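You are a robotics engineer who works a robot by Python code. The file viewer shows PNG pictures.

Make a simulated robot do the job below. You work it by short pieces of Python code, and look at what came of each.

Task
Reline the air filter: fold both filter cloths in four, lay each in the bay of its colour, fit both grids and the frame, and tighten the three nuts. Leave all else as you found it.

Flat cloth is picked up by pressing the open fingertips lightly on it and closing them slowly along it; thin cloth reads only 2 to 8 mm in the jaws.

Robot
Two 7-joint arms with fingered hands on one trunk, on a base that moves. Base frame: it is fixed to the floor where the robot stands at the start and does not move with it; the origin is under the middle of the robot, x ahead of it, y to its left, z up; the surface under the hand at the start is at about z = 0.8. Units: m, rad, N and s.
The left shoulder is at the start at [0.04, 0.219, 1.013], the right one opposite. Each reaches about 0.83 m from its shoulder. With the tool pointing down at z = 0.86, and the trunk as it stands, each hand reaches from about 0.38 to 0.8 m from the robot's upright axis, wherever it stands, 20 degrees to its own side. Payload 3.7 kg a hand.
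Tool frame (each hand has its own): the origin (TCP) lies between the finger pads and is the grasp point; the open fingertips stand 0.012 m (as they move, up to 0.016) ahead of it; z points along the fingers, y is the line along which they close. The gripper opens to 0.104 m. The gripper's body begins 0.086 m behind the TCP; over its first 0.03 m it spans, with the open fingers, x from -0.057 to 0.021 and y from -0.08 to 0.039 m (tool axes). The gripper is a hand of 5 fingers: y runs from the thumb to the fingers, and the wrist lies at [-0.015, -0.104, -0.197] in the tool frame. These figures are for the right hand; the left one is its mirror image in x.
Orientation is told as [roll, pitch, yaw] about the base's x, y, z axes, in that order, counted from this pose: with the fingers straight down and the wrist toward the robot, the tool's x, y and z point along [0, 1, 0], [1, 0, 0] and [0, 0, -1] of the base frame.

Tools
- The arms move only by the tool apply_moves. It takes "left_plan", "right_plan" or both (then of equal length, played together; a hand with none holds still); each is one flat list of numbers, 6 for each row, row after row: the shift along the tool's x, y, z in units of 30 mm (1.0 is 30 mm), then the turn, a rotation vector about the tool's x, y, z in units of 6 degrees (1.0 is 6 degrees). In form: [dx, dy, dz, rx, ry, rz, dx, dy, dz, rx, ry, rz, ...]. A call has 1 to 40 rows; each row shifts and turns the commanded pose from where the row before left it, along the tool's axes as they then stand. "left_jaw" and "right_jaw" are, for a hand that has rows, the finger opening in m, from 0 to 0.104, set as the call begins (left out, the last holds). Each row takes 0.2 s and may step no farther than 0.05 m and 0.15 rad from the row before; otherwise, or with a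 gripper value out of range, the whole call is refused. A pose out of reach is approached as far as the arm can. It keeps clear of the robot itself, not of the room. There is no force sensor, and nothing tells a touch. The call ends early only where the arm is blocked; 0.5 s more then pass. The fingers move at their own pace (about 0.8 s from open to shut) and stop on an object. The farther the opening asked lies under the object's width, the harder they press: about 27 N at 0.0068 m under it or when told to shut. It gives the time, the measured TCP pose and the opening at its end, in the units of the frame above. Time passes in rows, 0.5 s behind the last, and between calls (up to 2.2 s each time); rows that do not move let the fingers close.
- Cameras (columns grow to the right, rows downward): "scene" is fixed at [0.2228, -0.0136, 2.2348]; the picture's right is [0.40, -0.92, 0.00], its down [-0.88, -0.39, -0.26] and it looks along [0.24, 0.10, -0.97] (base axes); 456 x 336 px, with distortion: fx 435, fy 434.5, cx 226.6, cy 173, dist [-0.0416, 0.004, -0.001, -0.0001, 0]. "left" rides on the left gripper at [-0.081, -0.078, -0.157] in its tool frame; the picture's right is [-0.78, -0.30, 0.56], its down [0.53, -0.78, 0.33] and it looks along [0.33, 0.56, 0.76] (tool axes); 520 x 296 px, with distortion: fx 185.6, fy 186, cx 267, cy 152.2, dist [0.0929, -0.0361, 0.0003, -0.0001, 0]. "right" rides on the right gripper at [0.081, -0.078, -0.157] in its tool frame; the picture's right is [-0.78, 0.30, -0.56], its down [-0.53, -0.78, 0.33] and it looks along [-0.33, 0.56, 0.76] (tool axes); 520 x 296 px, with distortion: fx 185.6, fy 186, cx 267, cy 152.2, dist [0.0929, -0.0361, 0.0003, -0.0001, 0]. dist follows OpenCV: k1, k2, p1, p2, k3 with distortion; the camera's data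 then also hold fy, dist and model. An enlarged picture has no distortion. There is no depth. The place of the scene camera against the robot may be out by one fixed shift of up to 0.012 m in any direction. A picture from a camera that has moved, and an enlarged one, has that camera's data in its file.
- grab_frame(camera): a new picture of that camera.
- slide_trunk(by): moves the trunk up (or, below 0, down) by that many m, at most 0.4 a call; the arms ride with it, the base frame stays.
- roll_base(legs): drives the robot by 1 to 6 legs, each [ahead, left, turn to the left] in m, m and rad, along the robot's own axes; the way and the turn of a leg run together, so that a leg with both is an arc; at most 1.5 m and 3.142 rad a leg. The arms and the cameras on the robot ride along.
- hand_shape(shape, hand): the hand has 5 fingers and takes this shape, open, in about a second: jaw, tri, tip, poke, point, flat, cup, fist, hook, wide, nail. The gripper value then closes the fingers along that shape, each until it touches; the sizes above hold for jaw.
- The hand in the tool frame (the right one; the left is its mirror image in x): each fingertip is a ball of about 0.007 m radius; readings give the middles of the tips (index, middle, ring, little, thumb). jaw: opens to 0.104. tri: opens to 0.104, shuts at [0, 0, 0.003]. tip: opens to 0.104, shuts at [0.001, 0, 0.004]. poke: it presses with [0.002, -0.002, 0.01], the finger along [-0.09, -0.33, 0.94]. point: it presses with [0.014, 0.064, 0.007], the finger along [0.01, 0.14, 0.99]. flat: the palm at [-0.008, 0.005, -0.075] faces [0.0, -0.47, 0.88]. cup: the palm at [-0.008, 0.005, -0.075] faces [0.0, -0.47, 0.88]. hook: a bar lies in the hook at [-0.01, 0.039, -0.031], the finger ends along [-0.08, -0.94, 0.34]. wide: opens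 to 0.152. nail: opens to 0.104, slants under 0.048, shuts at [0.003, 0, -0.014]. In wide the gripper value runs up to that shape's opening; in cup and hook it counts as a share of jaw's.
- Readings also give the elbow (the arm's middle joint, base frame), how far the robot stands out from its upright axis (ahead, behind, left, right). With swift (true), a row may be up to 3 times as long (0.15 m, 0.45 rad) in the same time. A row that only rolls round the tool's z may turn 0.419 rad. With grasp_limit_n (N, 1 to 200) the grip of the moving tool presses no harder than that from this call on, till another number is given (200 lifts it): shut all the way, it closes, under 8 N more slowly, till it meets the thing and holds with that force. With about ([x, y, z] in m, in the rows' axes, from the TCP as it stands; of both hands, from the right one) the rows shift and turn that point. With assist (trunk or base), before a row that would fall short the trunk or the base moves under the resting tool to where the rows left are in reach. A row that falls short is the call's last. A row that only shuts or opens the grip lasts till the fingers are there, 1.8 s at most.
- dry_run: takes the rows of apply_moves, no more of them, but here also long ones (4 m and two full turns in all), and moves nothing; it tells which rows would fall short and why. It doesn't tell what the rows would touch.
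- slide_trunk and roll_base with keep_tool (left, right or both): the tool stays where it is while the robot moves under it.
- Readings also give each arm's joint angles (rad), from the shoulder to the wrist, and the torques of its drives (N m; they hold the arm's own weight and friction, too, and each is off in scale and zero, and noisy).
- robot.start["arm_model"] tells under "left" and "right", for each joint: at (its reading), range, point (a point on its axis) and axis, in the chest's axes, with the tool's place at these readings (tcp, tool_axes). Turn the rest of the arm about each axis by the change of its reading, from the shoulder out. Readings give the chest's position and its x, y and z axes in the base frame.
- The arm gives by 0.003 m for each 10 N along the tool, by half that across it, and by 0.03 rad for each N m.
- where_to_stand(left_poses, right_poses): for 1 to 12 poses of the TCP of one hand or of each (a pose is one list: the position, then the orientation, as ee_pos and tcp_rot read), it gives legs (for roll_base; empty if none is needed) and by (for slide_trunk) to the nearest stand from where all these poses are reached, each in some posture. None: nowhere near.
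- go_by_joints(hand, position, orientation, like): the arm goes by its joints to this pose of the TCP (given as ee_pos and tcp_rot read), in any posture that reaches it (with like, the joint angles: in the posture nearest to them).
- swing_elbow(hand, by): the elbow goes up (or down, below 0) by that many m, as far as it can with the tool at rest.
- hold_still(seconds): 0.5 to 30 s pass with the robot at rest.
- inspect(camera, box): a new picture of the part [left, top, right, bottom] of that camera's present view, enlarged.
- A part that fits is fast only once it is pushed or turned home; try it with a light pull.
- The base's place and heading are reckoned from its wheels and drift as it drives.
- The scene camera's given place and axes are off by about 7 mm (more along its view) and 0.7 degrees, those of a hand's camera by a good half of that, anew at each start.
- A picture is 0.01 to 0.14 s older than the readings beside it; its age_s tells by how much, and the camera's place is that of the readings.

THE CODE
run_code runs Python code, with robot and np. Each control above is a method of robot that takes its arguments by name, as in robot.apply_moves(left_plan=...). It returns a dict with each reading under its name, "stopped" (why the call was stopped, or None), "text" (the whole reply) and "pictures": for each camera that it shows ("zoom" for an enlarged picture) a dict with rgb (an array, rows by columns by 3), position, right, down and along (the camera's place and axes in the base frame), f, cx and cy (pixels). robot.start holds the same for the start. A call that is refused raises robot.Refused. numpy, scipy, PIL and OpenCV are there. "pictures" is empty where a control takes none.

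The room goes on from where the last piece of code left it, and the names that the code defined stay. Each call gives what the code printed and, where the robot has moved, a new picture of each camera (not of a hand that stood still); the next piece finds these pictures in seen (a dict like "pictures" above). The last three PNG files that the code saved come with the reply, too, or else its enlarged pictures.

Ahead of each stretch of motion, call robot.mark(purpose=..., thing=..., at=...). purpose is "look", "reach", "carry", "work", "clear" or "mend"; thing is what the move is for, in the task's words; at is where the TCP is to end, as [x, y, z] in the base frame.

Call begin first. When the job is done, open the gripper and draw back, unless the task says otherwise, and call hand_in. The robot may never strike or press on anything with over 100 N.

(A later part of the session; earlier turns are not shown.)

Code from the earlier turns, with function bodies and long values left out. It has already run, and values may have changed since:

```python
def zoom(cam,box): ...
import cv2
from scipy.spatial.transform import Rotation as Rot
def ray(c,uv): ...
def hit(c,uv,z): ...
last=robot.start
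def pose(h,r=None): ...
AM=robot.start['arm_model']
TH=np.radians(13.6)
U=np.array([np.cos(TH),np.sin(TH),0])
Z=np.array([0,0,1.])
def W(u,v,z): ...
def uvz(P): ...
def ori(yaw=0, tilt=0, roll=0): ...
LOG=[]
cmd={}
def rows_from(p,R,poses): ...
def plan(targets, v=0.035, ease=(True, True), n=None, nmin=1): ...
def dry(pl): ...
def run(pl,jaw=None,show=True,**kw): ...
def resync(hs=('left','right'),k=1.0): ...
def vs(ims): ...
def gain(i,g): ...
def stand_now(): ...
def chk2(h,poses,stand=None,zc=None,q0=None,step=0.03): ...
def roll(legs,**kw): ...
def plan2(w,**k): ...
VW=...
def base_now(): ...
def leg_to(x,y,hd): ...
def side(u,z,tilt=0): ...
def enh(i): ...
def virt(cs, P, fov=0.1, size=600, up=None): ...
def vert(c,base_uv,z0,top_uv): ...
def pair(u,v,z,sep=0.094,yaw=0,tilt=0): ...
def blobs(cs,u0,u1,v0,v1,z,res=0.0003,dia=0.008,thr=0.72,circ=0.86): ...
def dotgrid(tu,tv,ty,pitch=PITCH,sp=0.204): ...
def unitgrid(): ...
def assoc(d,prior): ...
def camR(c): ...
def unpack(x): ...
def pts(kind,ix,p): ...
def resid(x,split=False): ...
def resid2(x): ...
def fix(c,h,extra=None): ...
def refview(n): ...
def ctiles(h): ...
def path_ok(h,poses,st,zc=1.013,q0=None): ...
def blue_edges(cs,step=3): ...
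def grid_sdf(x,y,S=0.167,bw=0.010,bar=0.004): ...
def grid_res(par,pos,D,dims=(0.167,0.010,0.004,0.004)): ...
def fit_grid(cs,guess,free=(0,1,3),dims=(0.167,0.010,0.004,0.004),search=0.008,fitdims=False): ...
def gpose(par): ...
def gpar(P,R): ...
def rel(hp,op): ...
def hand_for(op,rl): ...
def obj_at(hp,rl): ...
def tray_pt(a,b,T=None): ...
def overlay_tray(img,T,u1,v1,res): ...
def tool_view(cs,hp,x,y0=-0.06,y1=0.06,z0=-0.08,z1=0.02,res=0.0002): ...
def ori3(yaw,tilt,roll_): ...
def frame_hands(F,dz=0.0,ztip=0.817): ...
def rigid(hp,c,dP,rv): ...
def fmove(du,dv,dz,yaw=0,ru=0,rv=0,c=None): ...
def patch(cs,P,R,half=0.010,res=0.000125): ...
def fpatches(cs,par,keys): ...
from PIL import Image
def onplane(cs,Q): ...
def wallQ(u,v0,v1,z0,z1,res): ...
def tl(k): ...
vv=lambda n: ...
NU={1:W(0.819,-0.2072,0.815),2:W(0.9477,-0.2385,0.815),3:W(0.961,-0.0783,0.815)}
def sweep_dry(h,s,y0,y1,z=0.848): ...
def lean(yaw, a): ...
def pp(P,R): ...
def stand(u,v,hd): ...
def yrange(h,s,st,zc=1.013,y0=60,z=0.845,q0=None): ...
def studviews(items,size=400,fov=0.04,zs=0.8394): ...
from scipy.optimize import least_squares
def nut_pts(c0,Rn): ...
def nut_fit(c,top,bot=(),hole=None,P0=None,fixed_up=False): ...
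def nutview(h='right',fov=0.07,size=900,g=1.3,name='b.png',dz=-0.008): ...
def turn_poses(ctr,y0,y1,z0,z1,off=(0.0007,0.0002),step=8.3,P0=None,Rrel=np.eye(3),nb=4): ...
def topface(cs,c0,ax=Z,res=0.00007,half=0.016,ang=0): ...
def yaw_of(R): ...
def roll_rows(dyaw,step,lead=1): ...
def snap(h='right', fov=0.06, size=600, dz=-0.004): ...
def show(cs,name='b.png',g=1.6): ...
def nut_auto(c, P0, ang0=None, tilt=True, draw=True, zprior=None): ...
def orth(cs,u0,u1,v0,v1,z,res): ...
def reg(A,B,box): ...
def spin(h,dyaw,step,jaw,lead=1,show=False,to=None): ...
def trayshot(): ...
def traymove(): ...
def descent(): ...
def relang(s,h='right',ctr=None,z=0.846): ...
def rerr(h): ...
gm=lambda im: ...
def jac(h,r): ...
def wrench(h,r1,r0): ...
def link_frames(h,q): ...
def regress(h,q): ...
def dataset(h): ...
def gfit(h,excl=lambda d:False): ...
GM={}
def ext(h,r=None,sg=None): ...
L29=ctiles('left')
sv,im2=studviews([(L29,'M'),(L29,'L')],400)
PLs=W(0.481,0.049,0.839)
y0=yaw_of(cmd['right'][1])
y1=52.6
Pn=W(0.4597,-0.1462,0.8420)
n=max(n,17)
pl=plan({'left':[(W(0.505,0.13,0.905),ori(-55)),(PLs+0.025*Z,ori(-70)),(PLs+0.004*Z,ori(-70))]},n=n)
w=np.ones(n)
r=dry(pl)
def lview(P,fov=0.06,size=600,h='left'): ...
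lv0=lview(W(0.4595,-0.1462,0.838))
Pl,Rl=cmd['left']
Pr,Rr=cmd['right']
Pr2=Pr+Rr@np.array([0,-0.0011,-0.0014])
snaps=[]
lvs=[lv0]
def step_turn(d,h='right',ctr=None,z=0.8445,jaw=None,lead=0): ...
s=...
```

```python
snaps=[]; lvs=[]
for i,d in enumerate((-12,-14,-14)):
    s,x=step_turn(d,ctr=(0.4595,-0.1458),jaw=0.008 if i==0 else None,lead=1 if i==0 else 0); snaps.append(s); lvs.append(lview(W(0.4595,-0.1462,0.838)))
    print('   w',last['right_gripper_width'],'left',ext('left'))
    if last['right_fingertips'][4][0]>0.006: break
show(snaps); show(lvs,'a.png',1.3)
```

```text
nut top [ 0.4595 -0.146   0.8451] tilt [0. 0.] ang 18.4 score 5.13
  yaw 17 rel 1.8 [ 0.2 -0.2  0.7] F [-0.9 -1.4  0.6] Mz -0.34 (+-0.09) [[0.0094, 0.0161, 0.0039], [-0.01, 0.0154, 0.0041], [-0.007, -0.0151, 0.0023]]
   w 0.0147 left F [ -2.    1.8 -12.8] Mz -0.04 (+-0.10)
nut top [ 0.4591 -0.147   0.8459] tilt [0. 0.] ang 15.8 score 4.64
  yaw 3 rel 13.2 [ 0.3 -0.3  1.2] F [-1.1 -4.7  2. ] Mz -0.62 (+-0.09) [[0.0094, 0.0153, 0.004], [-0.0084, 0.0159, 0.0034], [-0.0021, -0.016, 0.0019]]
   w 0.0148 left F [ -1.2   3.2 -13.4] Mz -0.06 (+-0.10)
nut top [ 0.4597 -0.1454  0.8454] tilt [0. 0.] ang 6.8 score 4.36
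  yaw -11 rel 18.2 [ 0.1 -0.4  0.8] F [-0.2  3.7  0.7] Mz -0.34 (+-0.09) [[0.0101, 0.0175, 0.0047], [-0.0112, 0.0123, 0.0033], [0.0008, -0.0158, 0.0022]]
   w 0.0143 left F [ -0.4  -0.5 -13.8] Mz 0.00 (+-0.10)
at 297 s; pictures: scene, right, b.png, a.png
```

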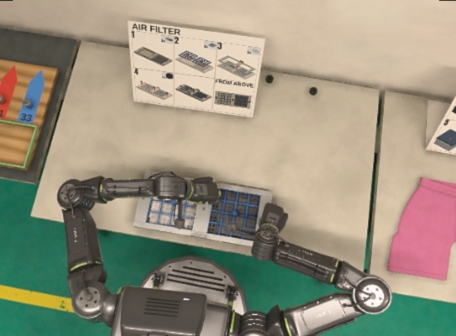

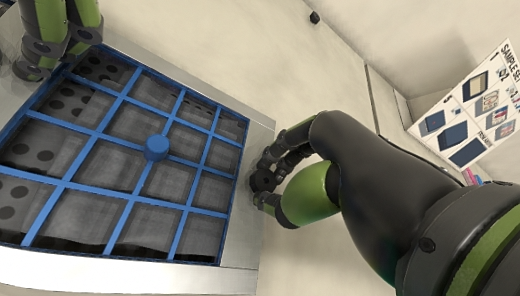

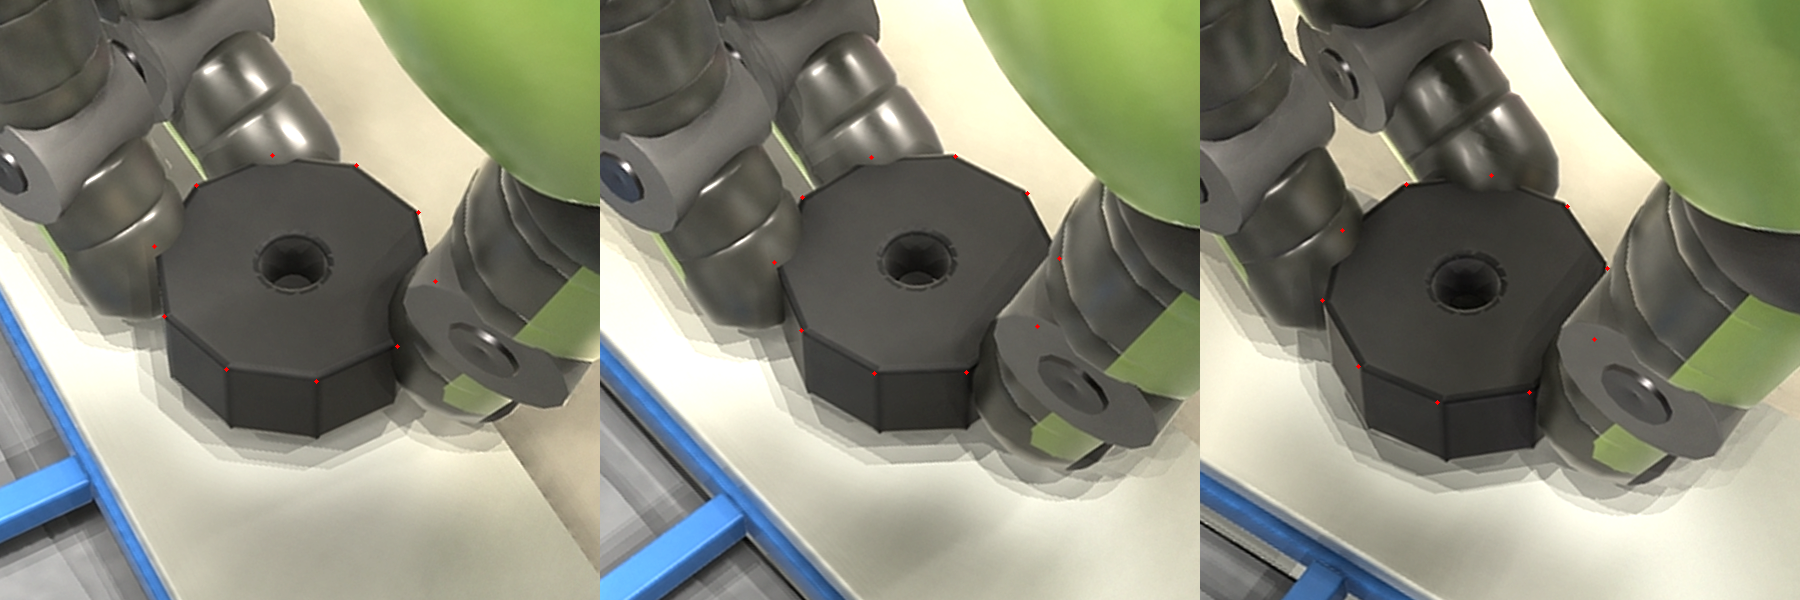

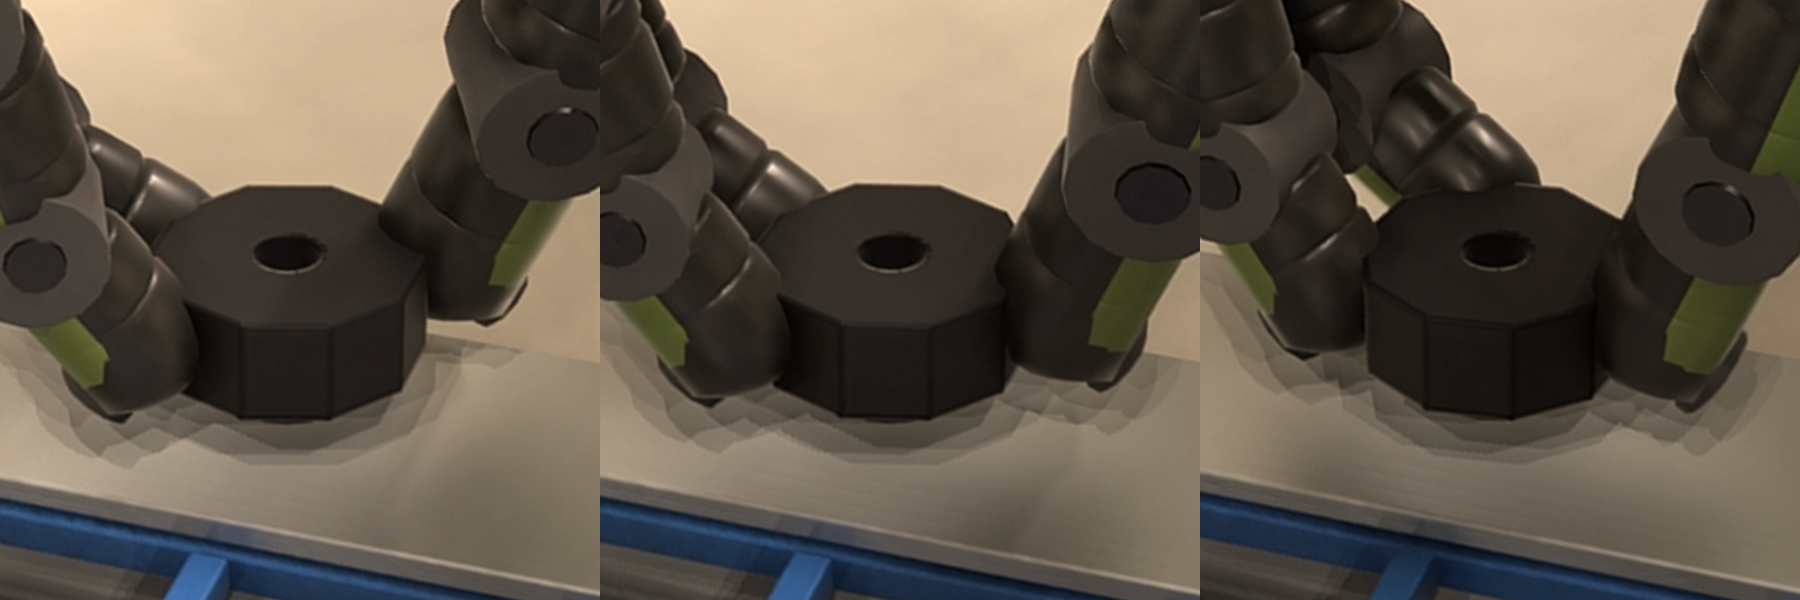

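```python
snaps=[]; lvs=[]
for i,d in enumerate((-14,-14,-12)):
    s,x=step_turn(d,ctr=(0.4595,-0.1458)); snaps.append(s); lvs.append(lview(W(0.4595,-0.1462,0.838)))
    print('   w',last['right_gripper_width'],'left',ext('left'))
    if last['right_fingertips'][4][0]>0.006: break
show(snaps); show(lvs,'a.png',1.3)
```

```text
nut top [ 0.4593 -0.1449  0.8445] tilt [0. 0.] ang 9.7 score 5.17
  yaw -25 rel 35.1 [-0.1 -0.4  0.7] F [-1.   4.1  2.5] Mz -0.45 (+-0.09) [[0.0089, 0.0157, 0.0045], [-0.0087, 0.013, 0.0041], [-0.0029, -0.0162, 0.0019]]
   w 0.0141 left F [  0.4  -2.3 -13.9] Mz -0.01 (+-0.10)
nut top [ 0.4592 -0.1449  0.846 ] tilt [0. 0.] ang 11.1 score 4.5
  yaw -39 rel 14.5 [-0.4 -0.2  0.2] F [6.6 9.8 0.4] Mz -0.25 (+-0.09) [[0.0078, 0.0174, 0.004], [-0.0093, 0.0089, 0.003], [-0.0022, -0.0158, 0.0024]]
   w 0.0136 left F [  1.3  -4.7 -14.6] Mz -0.03 (+-0.10)
nut top [ 0.4597 -0.1452  0.845 ] tilt [0. 0.] ang 7.7 score 4.95
  yaw -51 rel 23.1 [-0.4 -0.   0.2] F [12.8  7.9  1.4] Mz -0.22 (+-0.09) [[0.0067, 0.0184, 0.0032], [-0.0084, 0.0041, 0.0003], [-0.0007, -0.0138, 0.0023]]
   w 0.0137 left F [ -0.5  -4.4 -12.8] Mz 0.03 (+-0.10)
at 300 s; pictures: scene, right, b.png, a.png
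```

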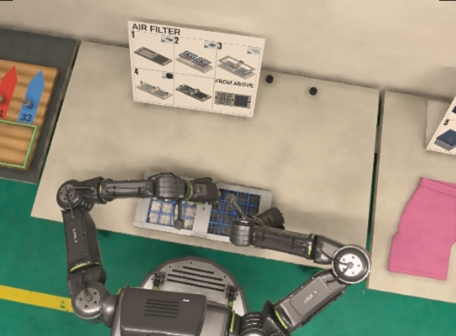

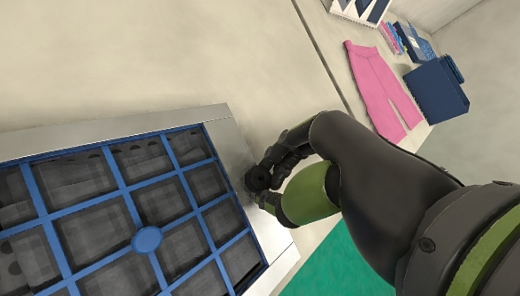

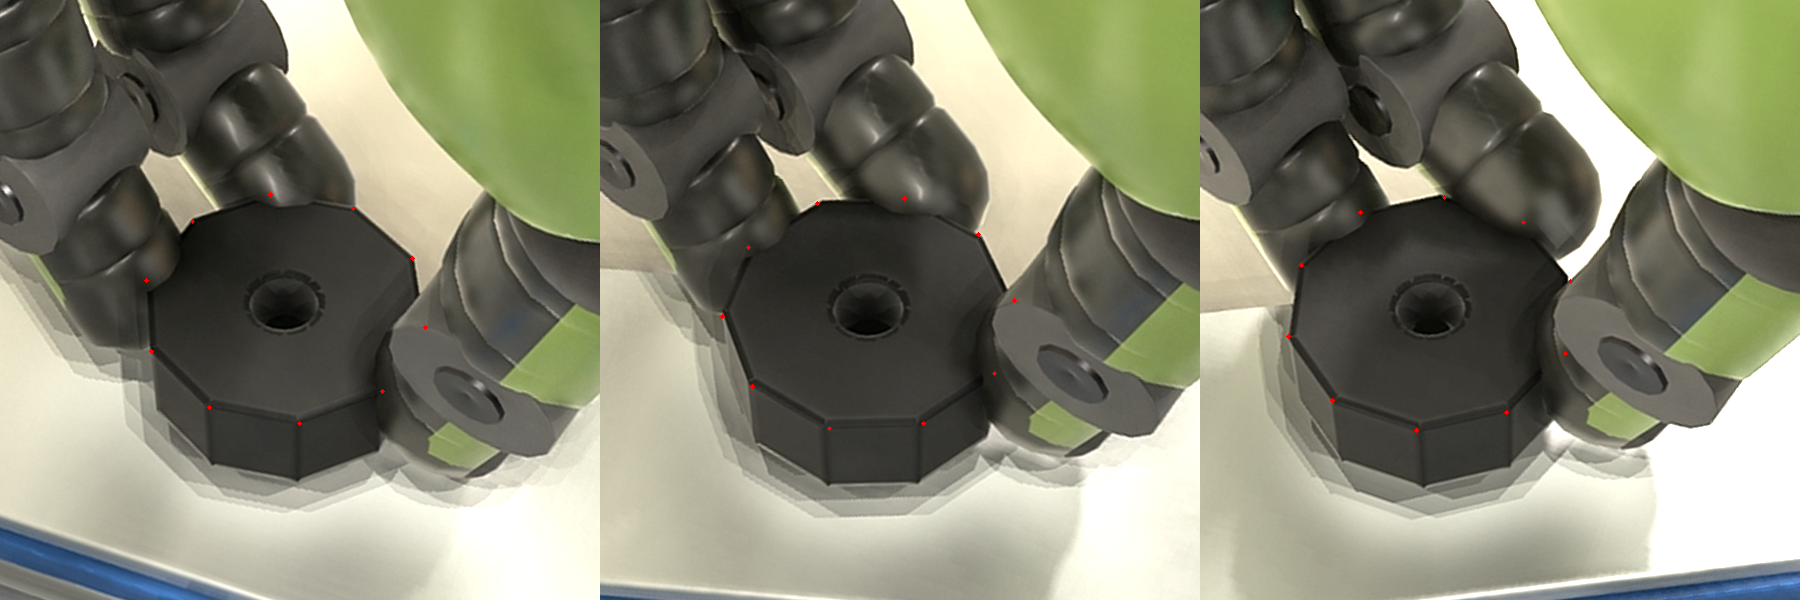

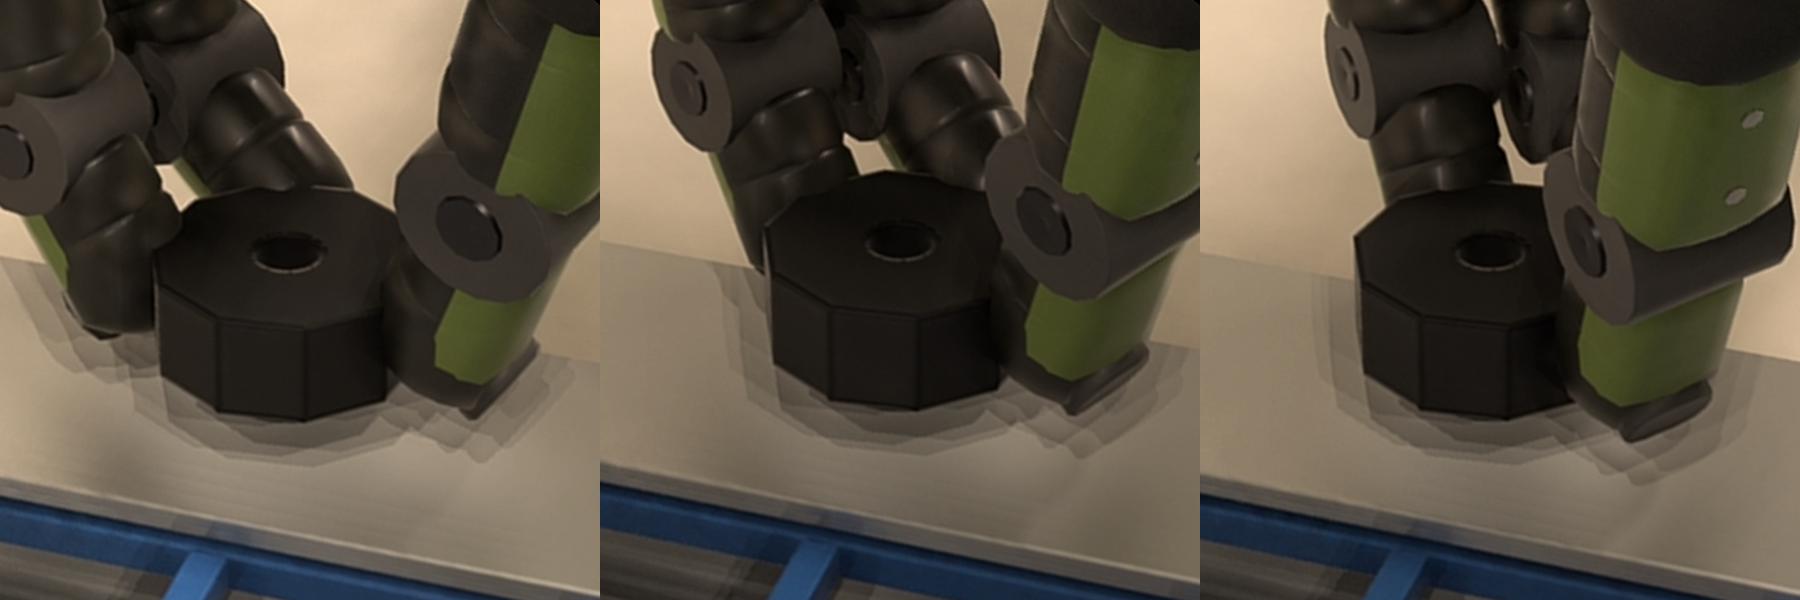

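```python
for k,cs in ((2,tl('R17')),(3,VW['R21']),(3,VW['R22'])):
    c=virt(cs,NU[k],0.06,600); print(k,end=' '); nut_auto(c,NU[k],tilt=False)
ST={'R':(0.4595,-0.1458),'M':(0.4538,0.0525),'L':(0.4480,0.2510)}
qR=np.array([1.588,1.061,-1.25,1.888,1.333,-1.339,0.581]); qL=np.array([1.424,1.084,-0.99,2.087,1.454,-1.408,0.447])
def wr(h,P,R,st):
    off=np.array([-0.015 if h=='right' else 0.015,-0.104,-0.197]); w=P+R@off
    sh=np.array([st[0],st[1],1.013])+Rot.from_euler('z',st[2]).apply([0.04,-0.219 if h=='right' else 0.219,0])
    return round(float(np.linalg.norm(w-sh)),3)
for u,v,hd in [(0.12,-0.12,40),(0.14,-0.15,40),(0.15,-0.18,35),(0.13,-0.18,45),(0.14,-0.2,45),(0.12,-0.15,50),(0.16,-0.15,30)]:
    st=stand(u,v,hd)
    print((u,v,hd),'n2',wr('right',NU[2],ori(0),st),'n3',[wr('right',NU[3],lean(y,a),st) for y,a in ((88,18),(80,20),(80,25))],path_ok('right',[(NU[3],lean(80,20))],st,q0=qR),
      'M',yrange('right','M',st,y0=120,q0=qR),'L(left)',yrange('left','L',st,y0=-10,q0=qL),'L(right)',path_ok('right',[(W(*ST['L'],0.85),lean(110,20))],st,q0=qR))
cs=VW['R23']; 
o=orth(cs,-1.2,0.4,-1.2,0.6,0.02,0.002); Image.fromarray(np.clip(o*1.3,0,255).astype(np.uint8)).save('a.png')
```

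```text
2 nut top [ 0.9445 -0.2388  0.8168] tilt [0. 0.] ang 24.8 score 6.86
3 nut top [ 0.9569 -0.0772  0.8164] tilt [0. 0.] ang 9.7 score 5.83
3 nut top [ 0.9583 -0.0772  0.816 ] tilt [0. 0.] ang 2.0 score 6.31
(0.12, -0.12, 40) n2 0.552 n3 [0.625, 0.606, 0.591] 0/0.33 M [-75, 285] L(left) [-160, 170] L(right) 0/0.70
(0.14, -0.15, 40) n2 0.534 n3 [0.61, 0.592, 0.576] 0/0.59 M [-75, 285] L(left) [-160, 170] L(right) 0/0.58
(0.15, -0.18, 35) n2 0.542 n3 [0.622, 0.605, 0.59] 0/0.35 M [-75, 285] L(left) [-175, 170] L(right) 0/0.38
(0.13, -0.18, 45) n2 0.533 n3 [0.611, 0.593, 0.578] 0/0.57 M [-75, 285] L(left) [-115, 170] L(right) 0/0.63
(0.14, -0.2, 45) n2 0.526 n3 [0.606, 0.588, 0.574] 0/0.63 M [-75, 285] L(left) [-100, 170] L(right) 0/0.56
(0.12, -0.15, 50) n2 0.53 n3 [0.603, 0.584, 0.568] 0/0.69 M [-60, 300] L(left) [-100, 155] L(right) 0/0.73
(0.16, -0.15, 30) n2 0.544 n3 [0.622, 0.605, 0.59] 0/0.36 M [-60, 285] L(left) [-190, 155] L(right) 0/0.35
at 300 s; pictures: a.png
```

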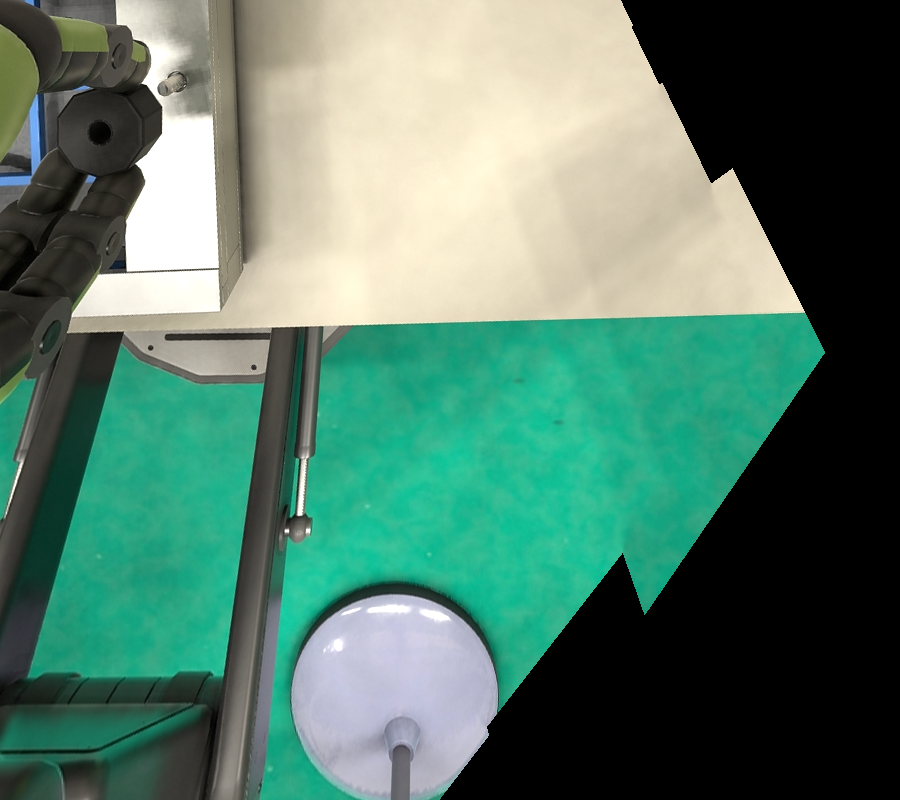

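```python
Pl,Rl=cmd['left']; Pr,Rr=cmd['right']
robot.mark(purpose='clear',thing='first nut',at=[float(x) for x in W(0.49,-0.16,0.90)])
p=plan({'left':[(W(0.481,0.049,0.86),ori(-70)),(W(0.495,0.075,0.90),ori(-72))],'right':[(Pr+0.025*Z,Rr),(W(0.49,-0.16,0.90),ori(-42))]},v=0.025)
p={h:[cmd[h]]*2+p[h] for h in p}
r=dry(p)
run(p,jaw={'right':0.042})
s=lview(W(0.4595,-0.1458,0.84),0.05,600); x=nut_auto(s,W(0.4595,-0.1458,0.8445),tilt=True)
s2=lview(W(0.4595,-0.1458,0.84),0.05,600,h='right'); x=nut_auto(s2,W(0.4595,-0.1458,0.8445),tilt=True)
show([s,s2],'a.png',1.4)
stC=stand(0.13,-0.13,40); leg=leg_to(*stC); print(leg)
robot.mark(purpose='reach',thing='second nut',at=[float(x) for x in NU[2]])
r=roll([leg]); print(uvz(np.array(last['chest position'])),np.degrees(base_now()[2]-TH))
```

```text
every row is in reach
left fingertips at the last pose, as now bent (base frame): [[0.462, 0.178, 0.896], [0.477, 0.187, 0.895], [0.49, 0.195, 0.899], [0.506, 0.201, 0.912], [0.458, 0.197, 0.896]]
right fingertips at the last pose, as now bent (base frame): [[0.534, -0.042, 0.896], [0.514, -0.049, 0.9], [0.498, -0.059, 0.966], [0.492, -0.069, 0.971], [0.502, -0.034, 0.898]]
t 302.6 base [0.0631, 0.0729, 0.247] chest [0.0652, 0.0742, 1.0093]
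  left uvz [0.4939 0.0732 0.9004] w 0.0049  err(uvz mm) [-1.1 -1.8  0.4] rot [0.3 0.2 0.2]
  right uvz [ 0.4904 -0.1595  0.9009] w 0.0431  err(uvz mm) [0.4 0.5 0.9] rot [ 0.  -0.2  0.3]
nut top [ 0.4607 -0.1444  0.8446] tilt [-1.  -0.8] ang 10.4 score 7.38
nut top [ 0.4595 -0.1449  0.8454] tilt [2.  0.4] ang 9.3 score 7.08
[-0.019069888458898673, -0.19608581917763712, 0.6874618724100323]
t 305.0 base [0.1532, -0.0926, 0.946] chest [0.1537, -0.0896, 1.0106]
  left uvz [0.4314 0.1565 0.8988] w 0.0049  err(uvz mm) [0. 0. 0.] rot [0. 0. 0.]
  right uvz [ 0.5795 -0.0239  0.9001] w 0.0431  err(uvz mm) [0. 0. 0.] rot [0. 0. 0.]
[ 0.12832167 -0.12322905  1.0106    ] 40.75175645050899
at 305 s; pictures: scene, right, left, a.png
```

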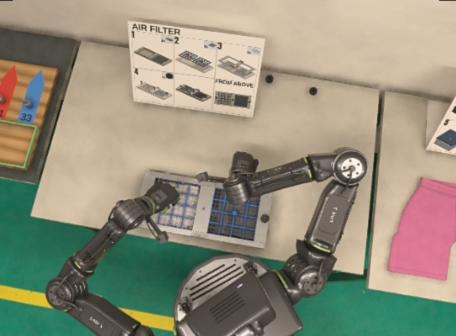

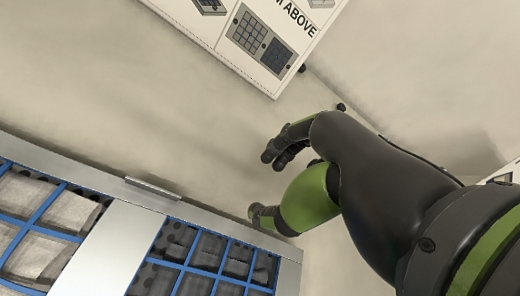

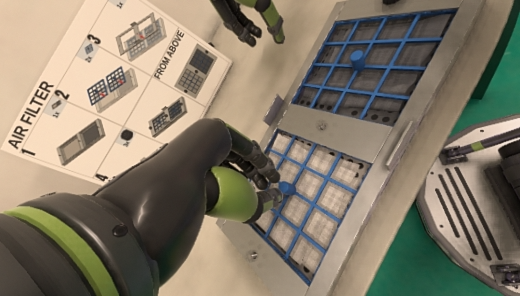

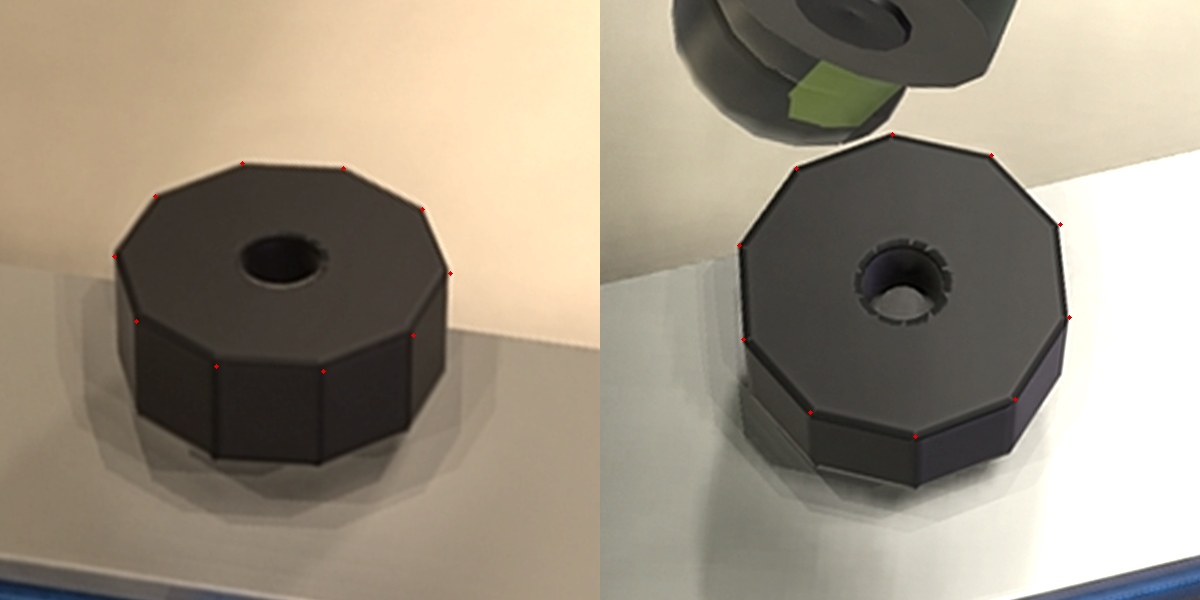

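```python
VW['L30']=ctiles('left'); VW['R30']=ctiles('right')
sv,im=studviews([(VW['L30'],'M'),(VW['L30'],'L')],500,0.08)
cs2=[virt(VW['R30'],NU[k],0.12,500) for k in (2,3)]
im2=np.hstack([c['rgb'] for c in cs2])
Image.fromarray(np.vstack([im,im2])).save('a.png')
```

```text
at 305 s; pictures: a.png
```

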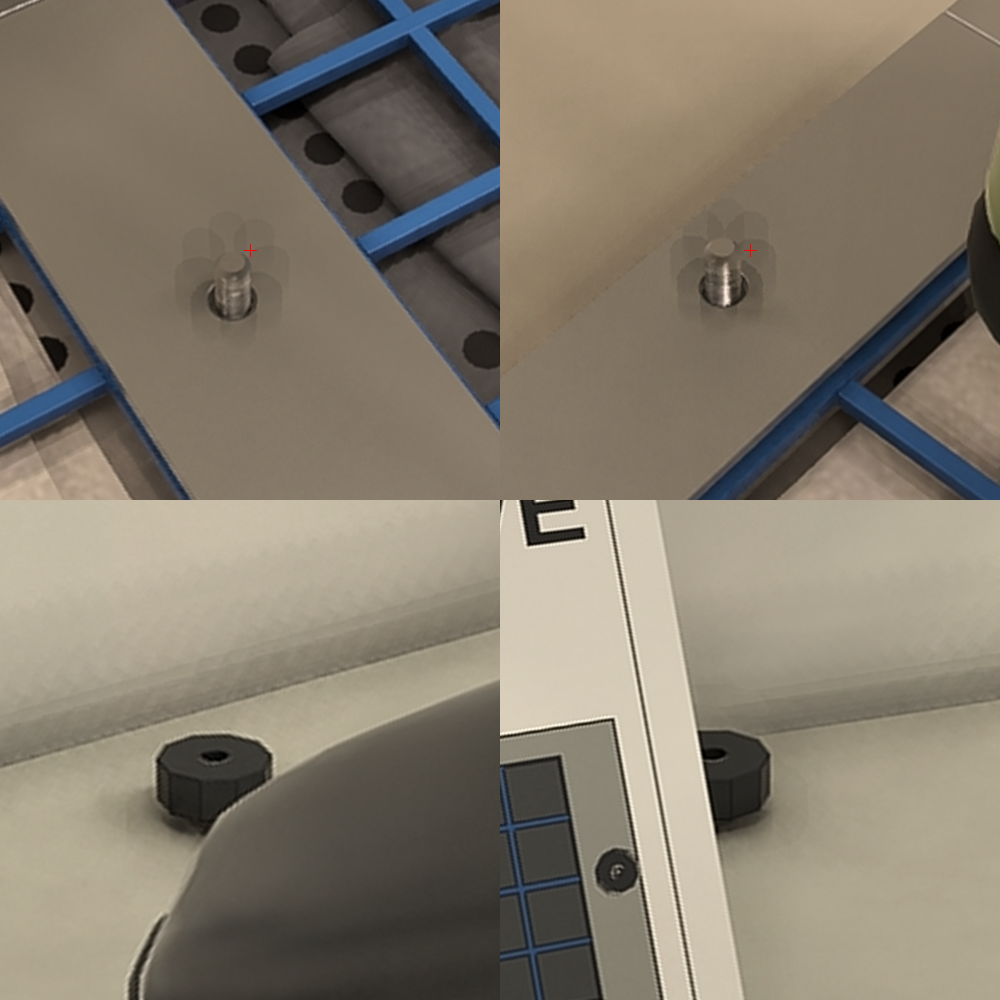

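```python
m=uvz(hit(sv[0],np.array((231,264.)),0.8394)); l=uvz(hit(sv[1],np.array((222,247.)),0.8394)); print(m,l,np.linalg.norm(m-l))
n2=uvz(hit(cs2[0],np.array((214,256.)),0.815)); n3=uvz(hit(cs2[1],np.array((216,251.)),0.815)); print(n2,n3)
ST['M']=tuple(m[:2]); ST['L']=tuple(l[:2]); ST['R']=tuple(2*m[:2]-l[:2]); print(ST)
NU[2]=W(*n2); NU[3]=W(*n3)
print('table back',uvz(hit(cs2[0],np.array((250,188.)),0.80)))
resync(k=0.7)
print(yaw_of(cmd['right'][1]),yaw_of(cmd['left'][1]),last['right_joint angles'],last['left_joint angles'])
def dry_poses(h,poses):
    r=robot.dry_run(**{h+'_plan':rows_from(*cmd[h],poses)}); print(h,r['text'].split('\n')[0][:400]); return r
Pm=W(*ST['M'],0.847); Pl_=W(*ST['L'],0.847)
dry_poses('right',[(W(0.75,-0.17,0.89),ori(0)),(NU[2]+0.03*Z,ori(0)),(NU[2],ori(0)),(NU[2]+0.05*Z,ori(0)),(W(0.7,-0.1,0.89),ori(90)),(Pm+0.03*Z,ori(180))]+[(Pm,ori(y)) for y in range(180,-91,-30)])
dry_poses('right',[(W(0.75,-0.17,0.89),ori(60)),(NU[3]+0.03*Z,lean(82,20)),(NU[3],lean(82,20))])
dry_poses('left',[(Pl_+0.05*Z,ori(0))]+[(Pl_,ori(y)) for y in range(0,151,30)])
dry_poses('left',[(Pl_+0.05*Z,ori(0))]+[(Pl_,ori(y)) for y in range(0,-181,-30)])
```

```text
[0.45290355 0.05645234 0.8394    ] [0.44529425 0.25463098 0.8394    ] 0.19832467420846203
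[ 0.949523   -0.22940005  0.815     ] [ 0.96278913 -0.070328    0.815     ]
{'R': (np.float64(0.4605128533183733), np.float64(-0.1417263067083875)), 'M': (np.float64(0.45290355075710104), np.float64(0.05645233723294037)), 'L': (np.float64(0.44529424819582875), np.float64(0.25463098117426824))}
table back [ 1.00986358 -0.27968829  0.8       ]
-1.6251820817657934 -31.64817054662093 [2.199, 0.82, -1.939, 2.258, 1.396, -1.716, 2.073] [1.417, 0.557, -1.086, 1.932, 1.538, -1.354, 0.077]
right right hand would fall short: row 15, 16 (row 15: the arm would meet the other arm; short by 0.0 m and 0.14 rad; the last pose is in reach with the trunk moved by -0.05 m; with assist the robot looks for a place from which the rows are in reach)
right every row is in reach
left every row is in reach
left every row is in reach
at 305 s; pictures: scene
```

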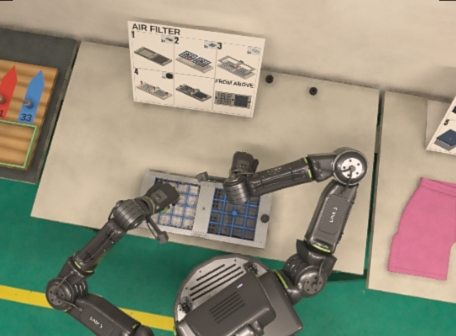

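```python
PLs=W(0.472,0.2515,0.839)
Ph=NU[2]+0.03*Z-0.012*U
pl=plan({'right':[(W(0.72,-0.15,0.895),ori(-6)),(W(0.87,-0.22,0.87),ori(-12)),(Ph,ori(-14.5))],
         'left':[(W(0.455,0.215,0.89),ori(-58)),(PLs+0.028*Z,ori(-84)),(PLs+0.004*Z,ori(-88))]},v=0.042)
print(len(pl['right'])); r=dry(pl)
if 'every row is in reach' in r['text']:
    robot.mark(purpose='reach',thing='second nut',at=[float(x) for x in NU[2]])
    run(pl); print(ext('right'),ext('left'))
    VW['R31']=ctiles('right'); VW['L31']=ctiles('left')
    c=virt(VW['R31'],NU[2],0.06,600); x=nut_auto(c,NU[2],tilt=False); P,R=pose('right'); print('nut - tcp',uvz(W(*x[:3])-P).round(4))
    c2=virt(VW['R31'],NU[2]+0.04*U,0.2,600)
    show([c,c2],g=1.3)
    sv,im=studviews([(VW['L31'],'M'),(VW['L31'],'L')],500,0.08); Image.fromarray(im).save('a.png')
```

```text
13
every row is in reach
left fingertips at the last pose, as now bent (base frame): [[0.397, 0.345, 0.84], [0.414, 0.349, 0.839], [0.429, 0.354, 0.843], [0.445, 0.355, 0.856], [0.398, 0.365, 0.84]]
right fingertips at the last pose, as now bent (base frame): [[0.995, 0.006, 0.84], [0.995, -0.011, 0.84], [0.959, -0.028, 0.9], [0.958, -0.04, 0.906], [0.938, -0.002, 0.841]]
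t 308.7 base [0.1532, -0.0926, 0.944] chest [0.1559, -0.0898, 1.0136]
  left uvz [0.4732 0.2507 0.8407] w 0.0049  err(uvz mm) [ 1.2 -0.8 -2.3] rot [-0.2  0.1  0.1]
  right uvz [ 0.9383 -0.2317  0.843 ] w 0.0431  err(uvz mm) [ 0.8 -2.3 -2. ] rot [0.1 0.3 0. ]
F [ 0.1 -0.1 -0.1] Mz -0.01 (+-0.09) F [ 1.4 -1.   1.6] Mz 0.07 (+-0.09)
nut top [ 0.9477 -0.2286  0.8166] tilt [0. 0.] ang 25.3 score 6.75
nut - tcp [ 0.0094  0.0031 -0.0264]
at 309 s; pictures: scene, right, left, b.png, a.png
```

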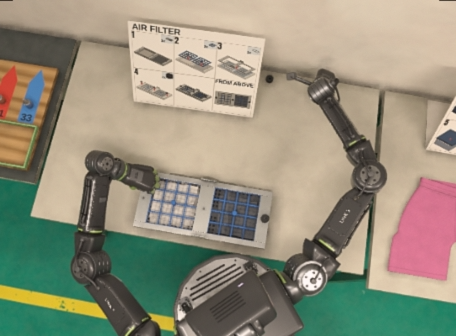

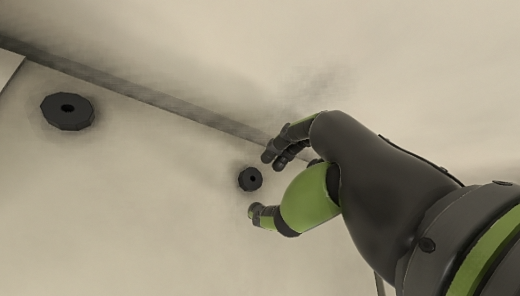

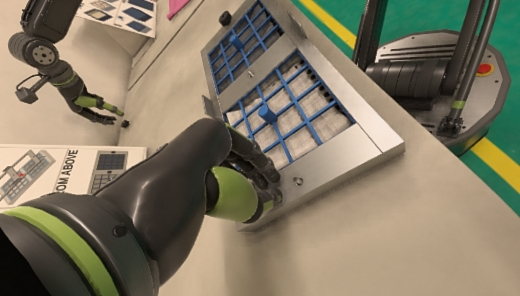

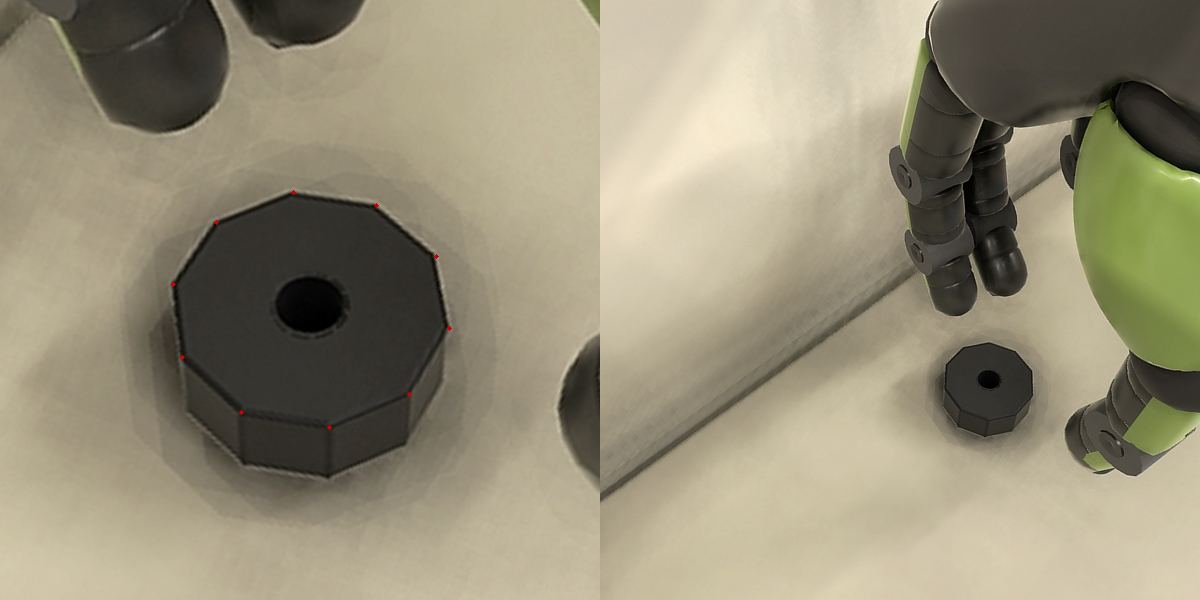

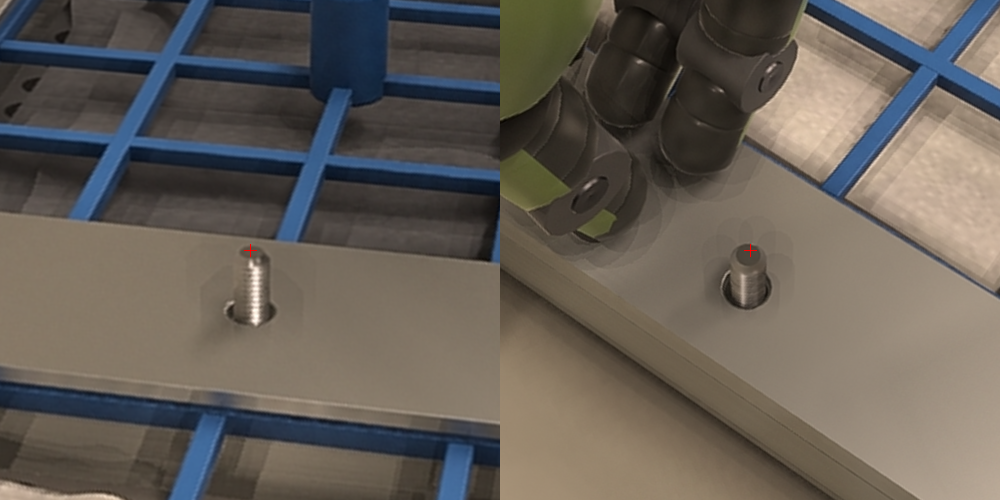

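```python
print('table back',uvz(hit(c2,np.array((100,425.)),0.80)).round(4),uvz(hit(c2,np.array((250,322.)),0.80)).round(4))
P,R=pose('right')
for uv in ((290,160),(305,240),(325,30)):
    d=ray(c2,np.array(uv,float)); o=np.asarray(c2['position']); t=(0.012-(o-P)@R[:,0])/(d@R[:,0]); q=o+t*d; print('finger back',(R.T@(q-P)).round(3),uvz(q).round(3))
c3=virt(VW['R31'],NU[3],0.06,600); x3=nut_auto(c3,NU[3],tilt=False)
cl=virt(VW['L31'],W(0.96,-0.22,0.87),0.25,600)
c4=virt(VW['R31'],W(1.0,-0.04,0.80),0.12,600)
show([c3,cl,c4],g=1.3)
Q=wallQ(1.02,-0.45,0.0,0.76,0.98,0.0006)
Image.fromarray(np.vstack([np.clip((onplane(cs,Q)[0]-90)*2.2,0,255) for cs in (VW['R31'],VW['R30'],VW['L31'])]).astype(np.uint8)).save('a.png')
```

```text
table back [ 1.0019 -0.1564  0.8   ] [ 1.0026 -0.2174  0.8   ]
finger back [ 0.012  0.062 -0.022] [ 1.001 -0.236  0.864]
finger back [0.012 0.052 0.003] [ 0.991 -0.233  0.84 ]
finger back [ 0.012  0.043 -0.072] [ 0.983 -0.231  0.915]
nut top [ 0.9597 -0.0694  0.8172] tilt [0. 0.] ang 3.0 score 6.28
at 309 s; pictures: b.png, a.png
```

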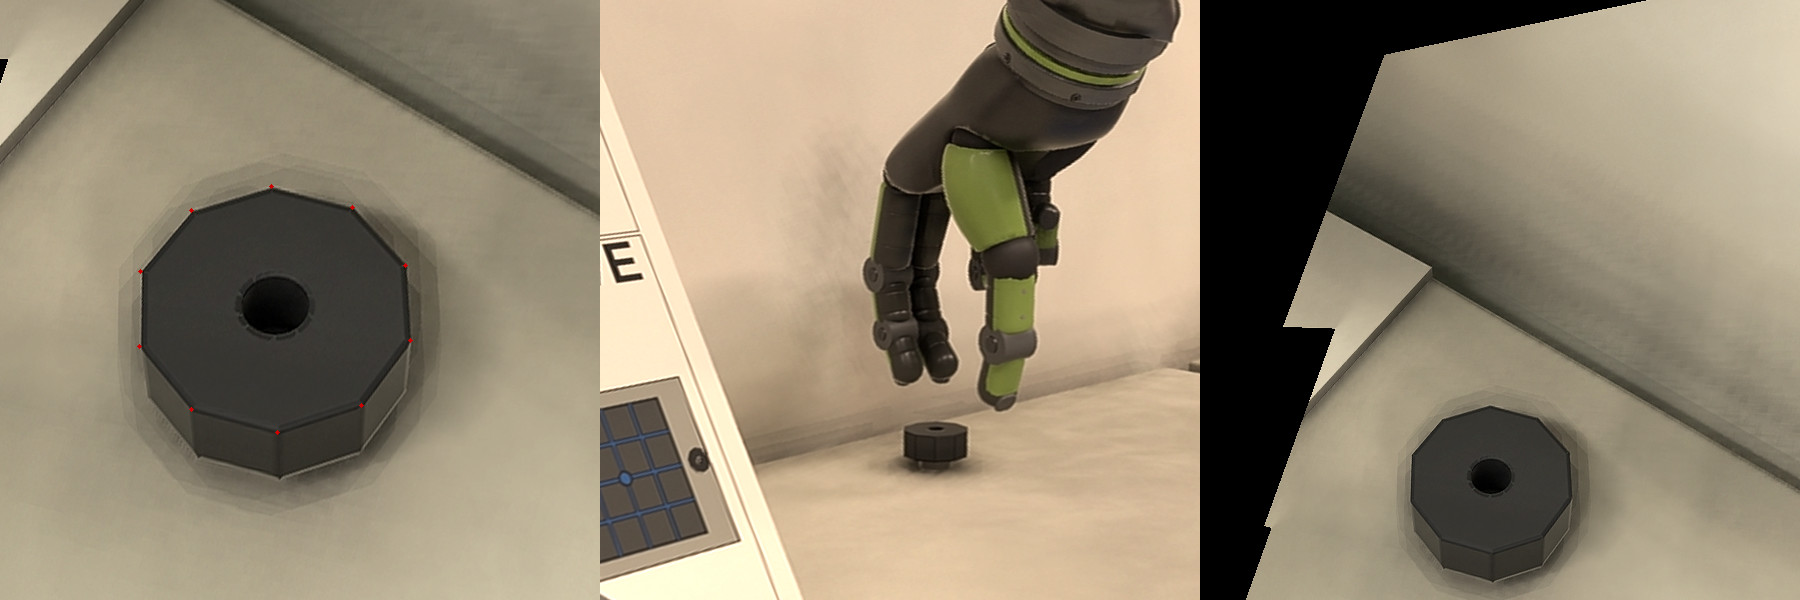

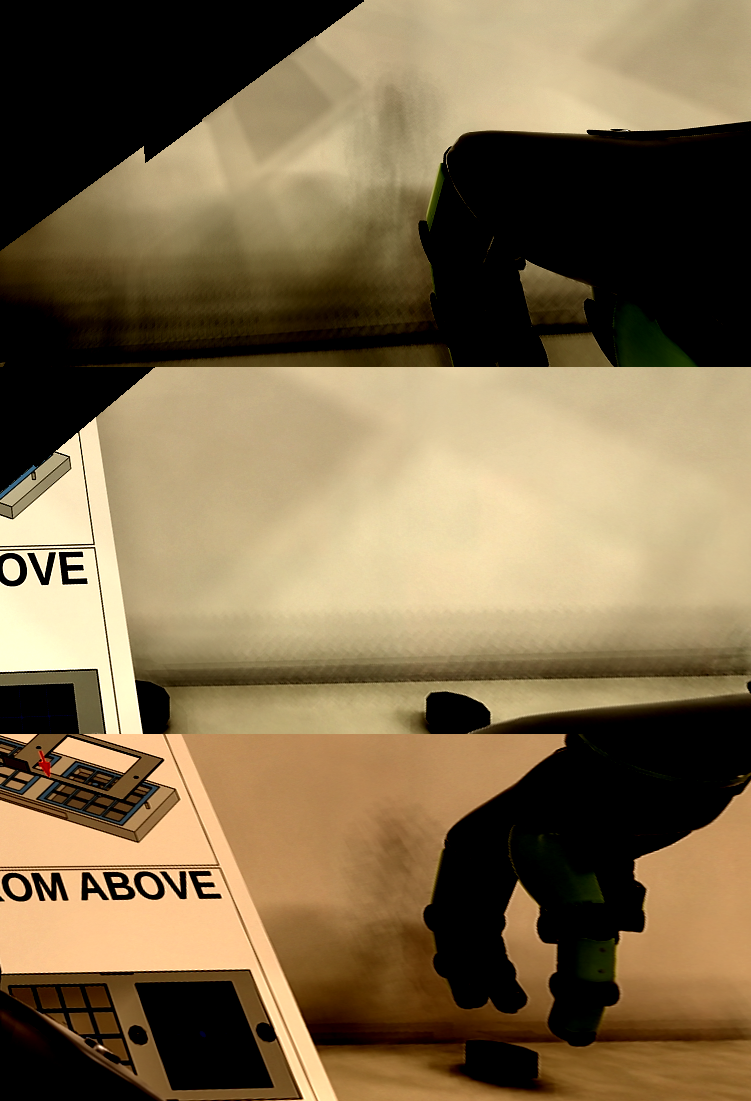

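```python
def hp(im,m):
    g=np.log(im.mean(2)+1).astype(np.float32); m=m.astype(np.float32)
    bl=lambda s:cv2.GaussianBlur(g*m,(0,0),s)/np.maximum(cv2.GaussianBlur(m,(0,0),s),1e-3)
    return bl(2)-bl(14)
for u in (1.005,1.01,1.015,1.02,1.025,1.03,1.04,1.05):
    Q=wallQ(u,-0.46,-0.27,0.92,0.99,0.0008)
    a,ma=onplane(VW['R31'],Q); b,mb=onplane(VW['R30'],Q); m=ma&mb&(a.mean(2)>110)&(b.mean(2)>110); m=cv2.erode(m.astype(np.uint8),np.ones((9,9),np.uint8))>0
    A_,B_=hp(a,m),hp(b,m); print(u,m.sum(),round(np.corrcoef(A_[m],B_[m])[0,1],3))
c=virt(VW['L31'],W(*ST['R'],0.836),0.05,700); cc=virt(VW['L31'],NU[2]-0.007*Z,0.05,700)
for cx,p in ((c,W(*ST['R'],0.836)),(cc,NU[2])):
    d=np.asarray(cx['position'])-p; print('elev',np.degrees(np.arcsin(d[2]/np.linalg.norm(d))))
Image.fromarray(np.hstack([gm(c['rgb']),gm(cc['rgb'])])).save('a.png')
```

```text
1.005 20914 0.41
1.01 20944 0.422
1.015 20944 0.435
1.02 20944 0.479
1.025 20944 0.506
1.03 20944 0.469
1.04 20944 0.34
1.05 20944 0.332
elev 19.414913476335734
elev 13.398055062388126
at 309 s; pictures: a.png
```

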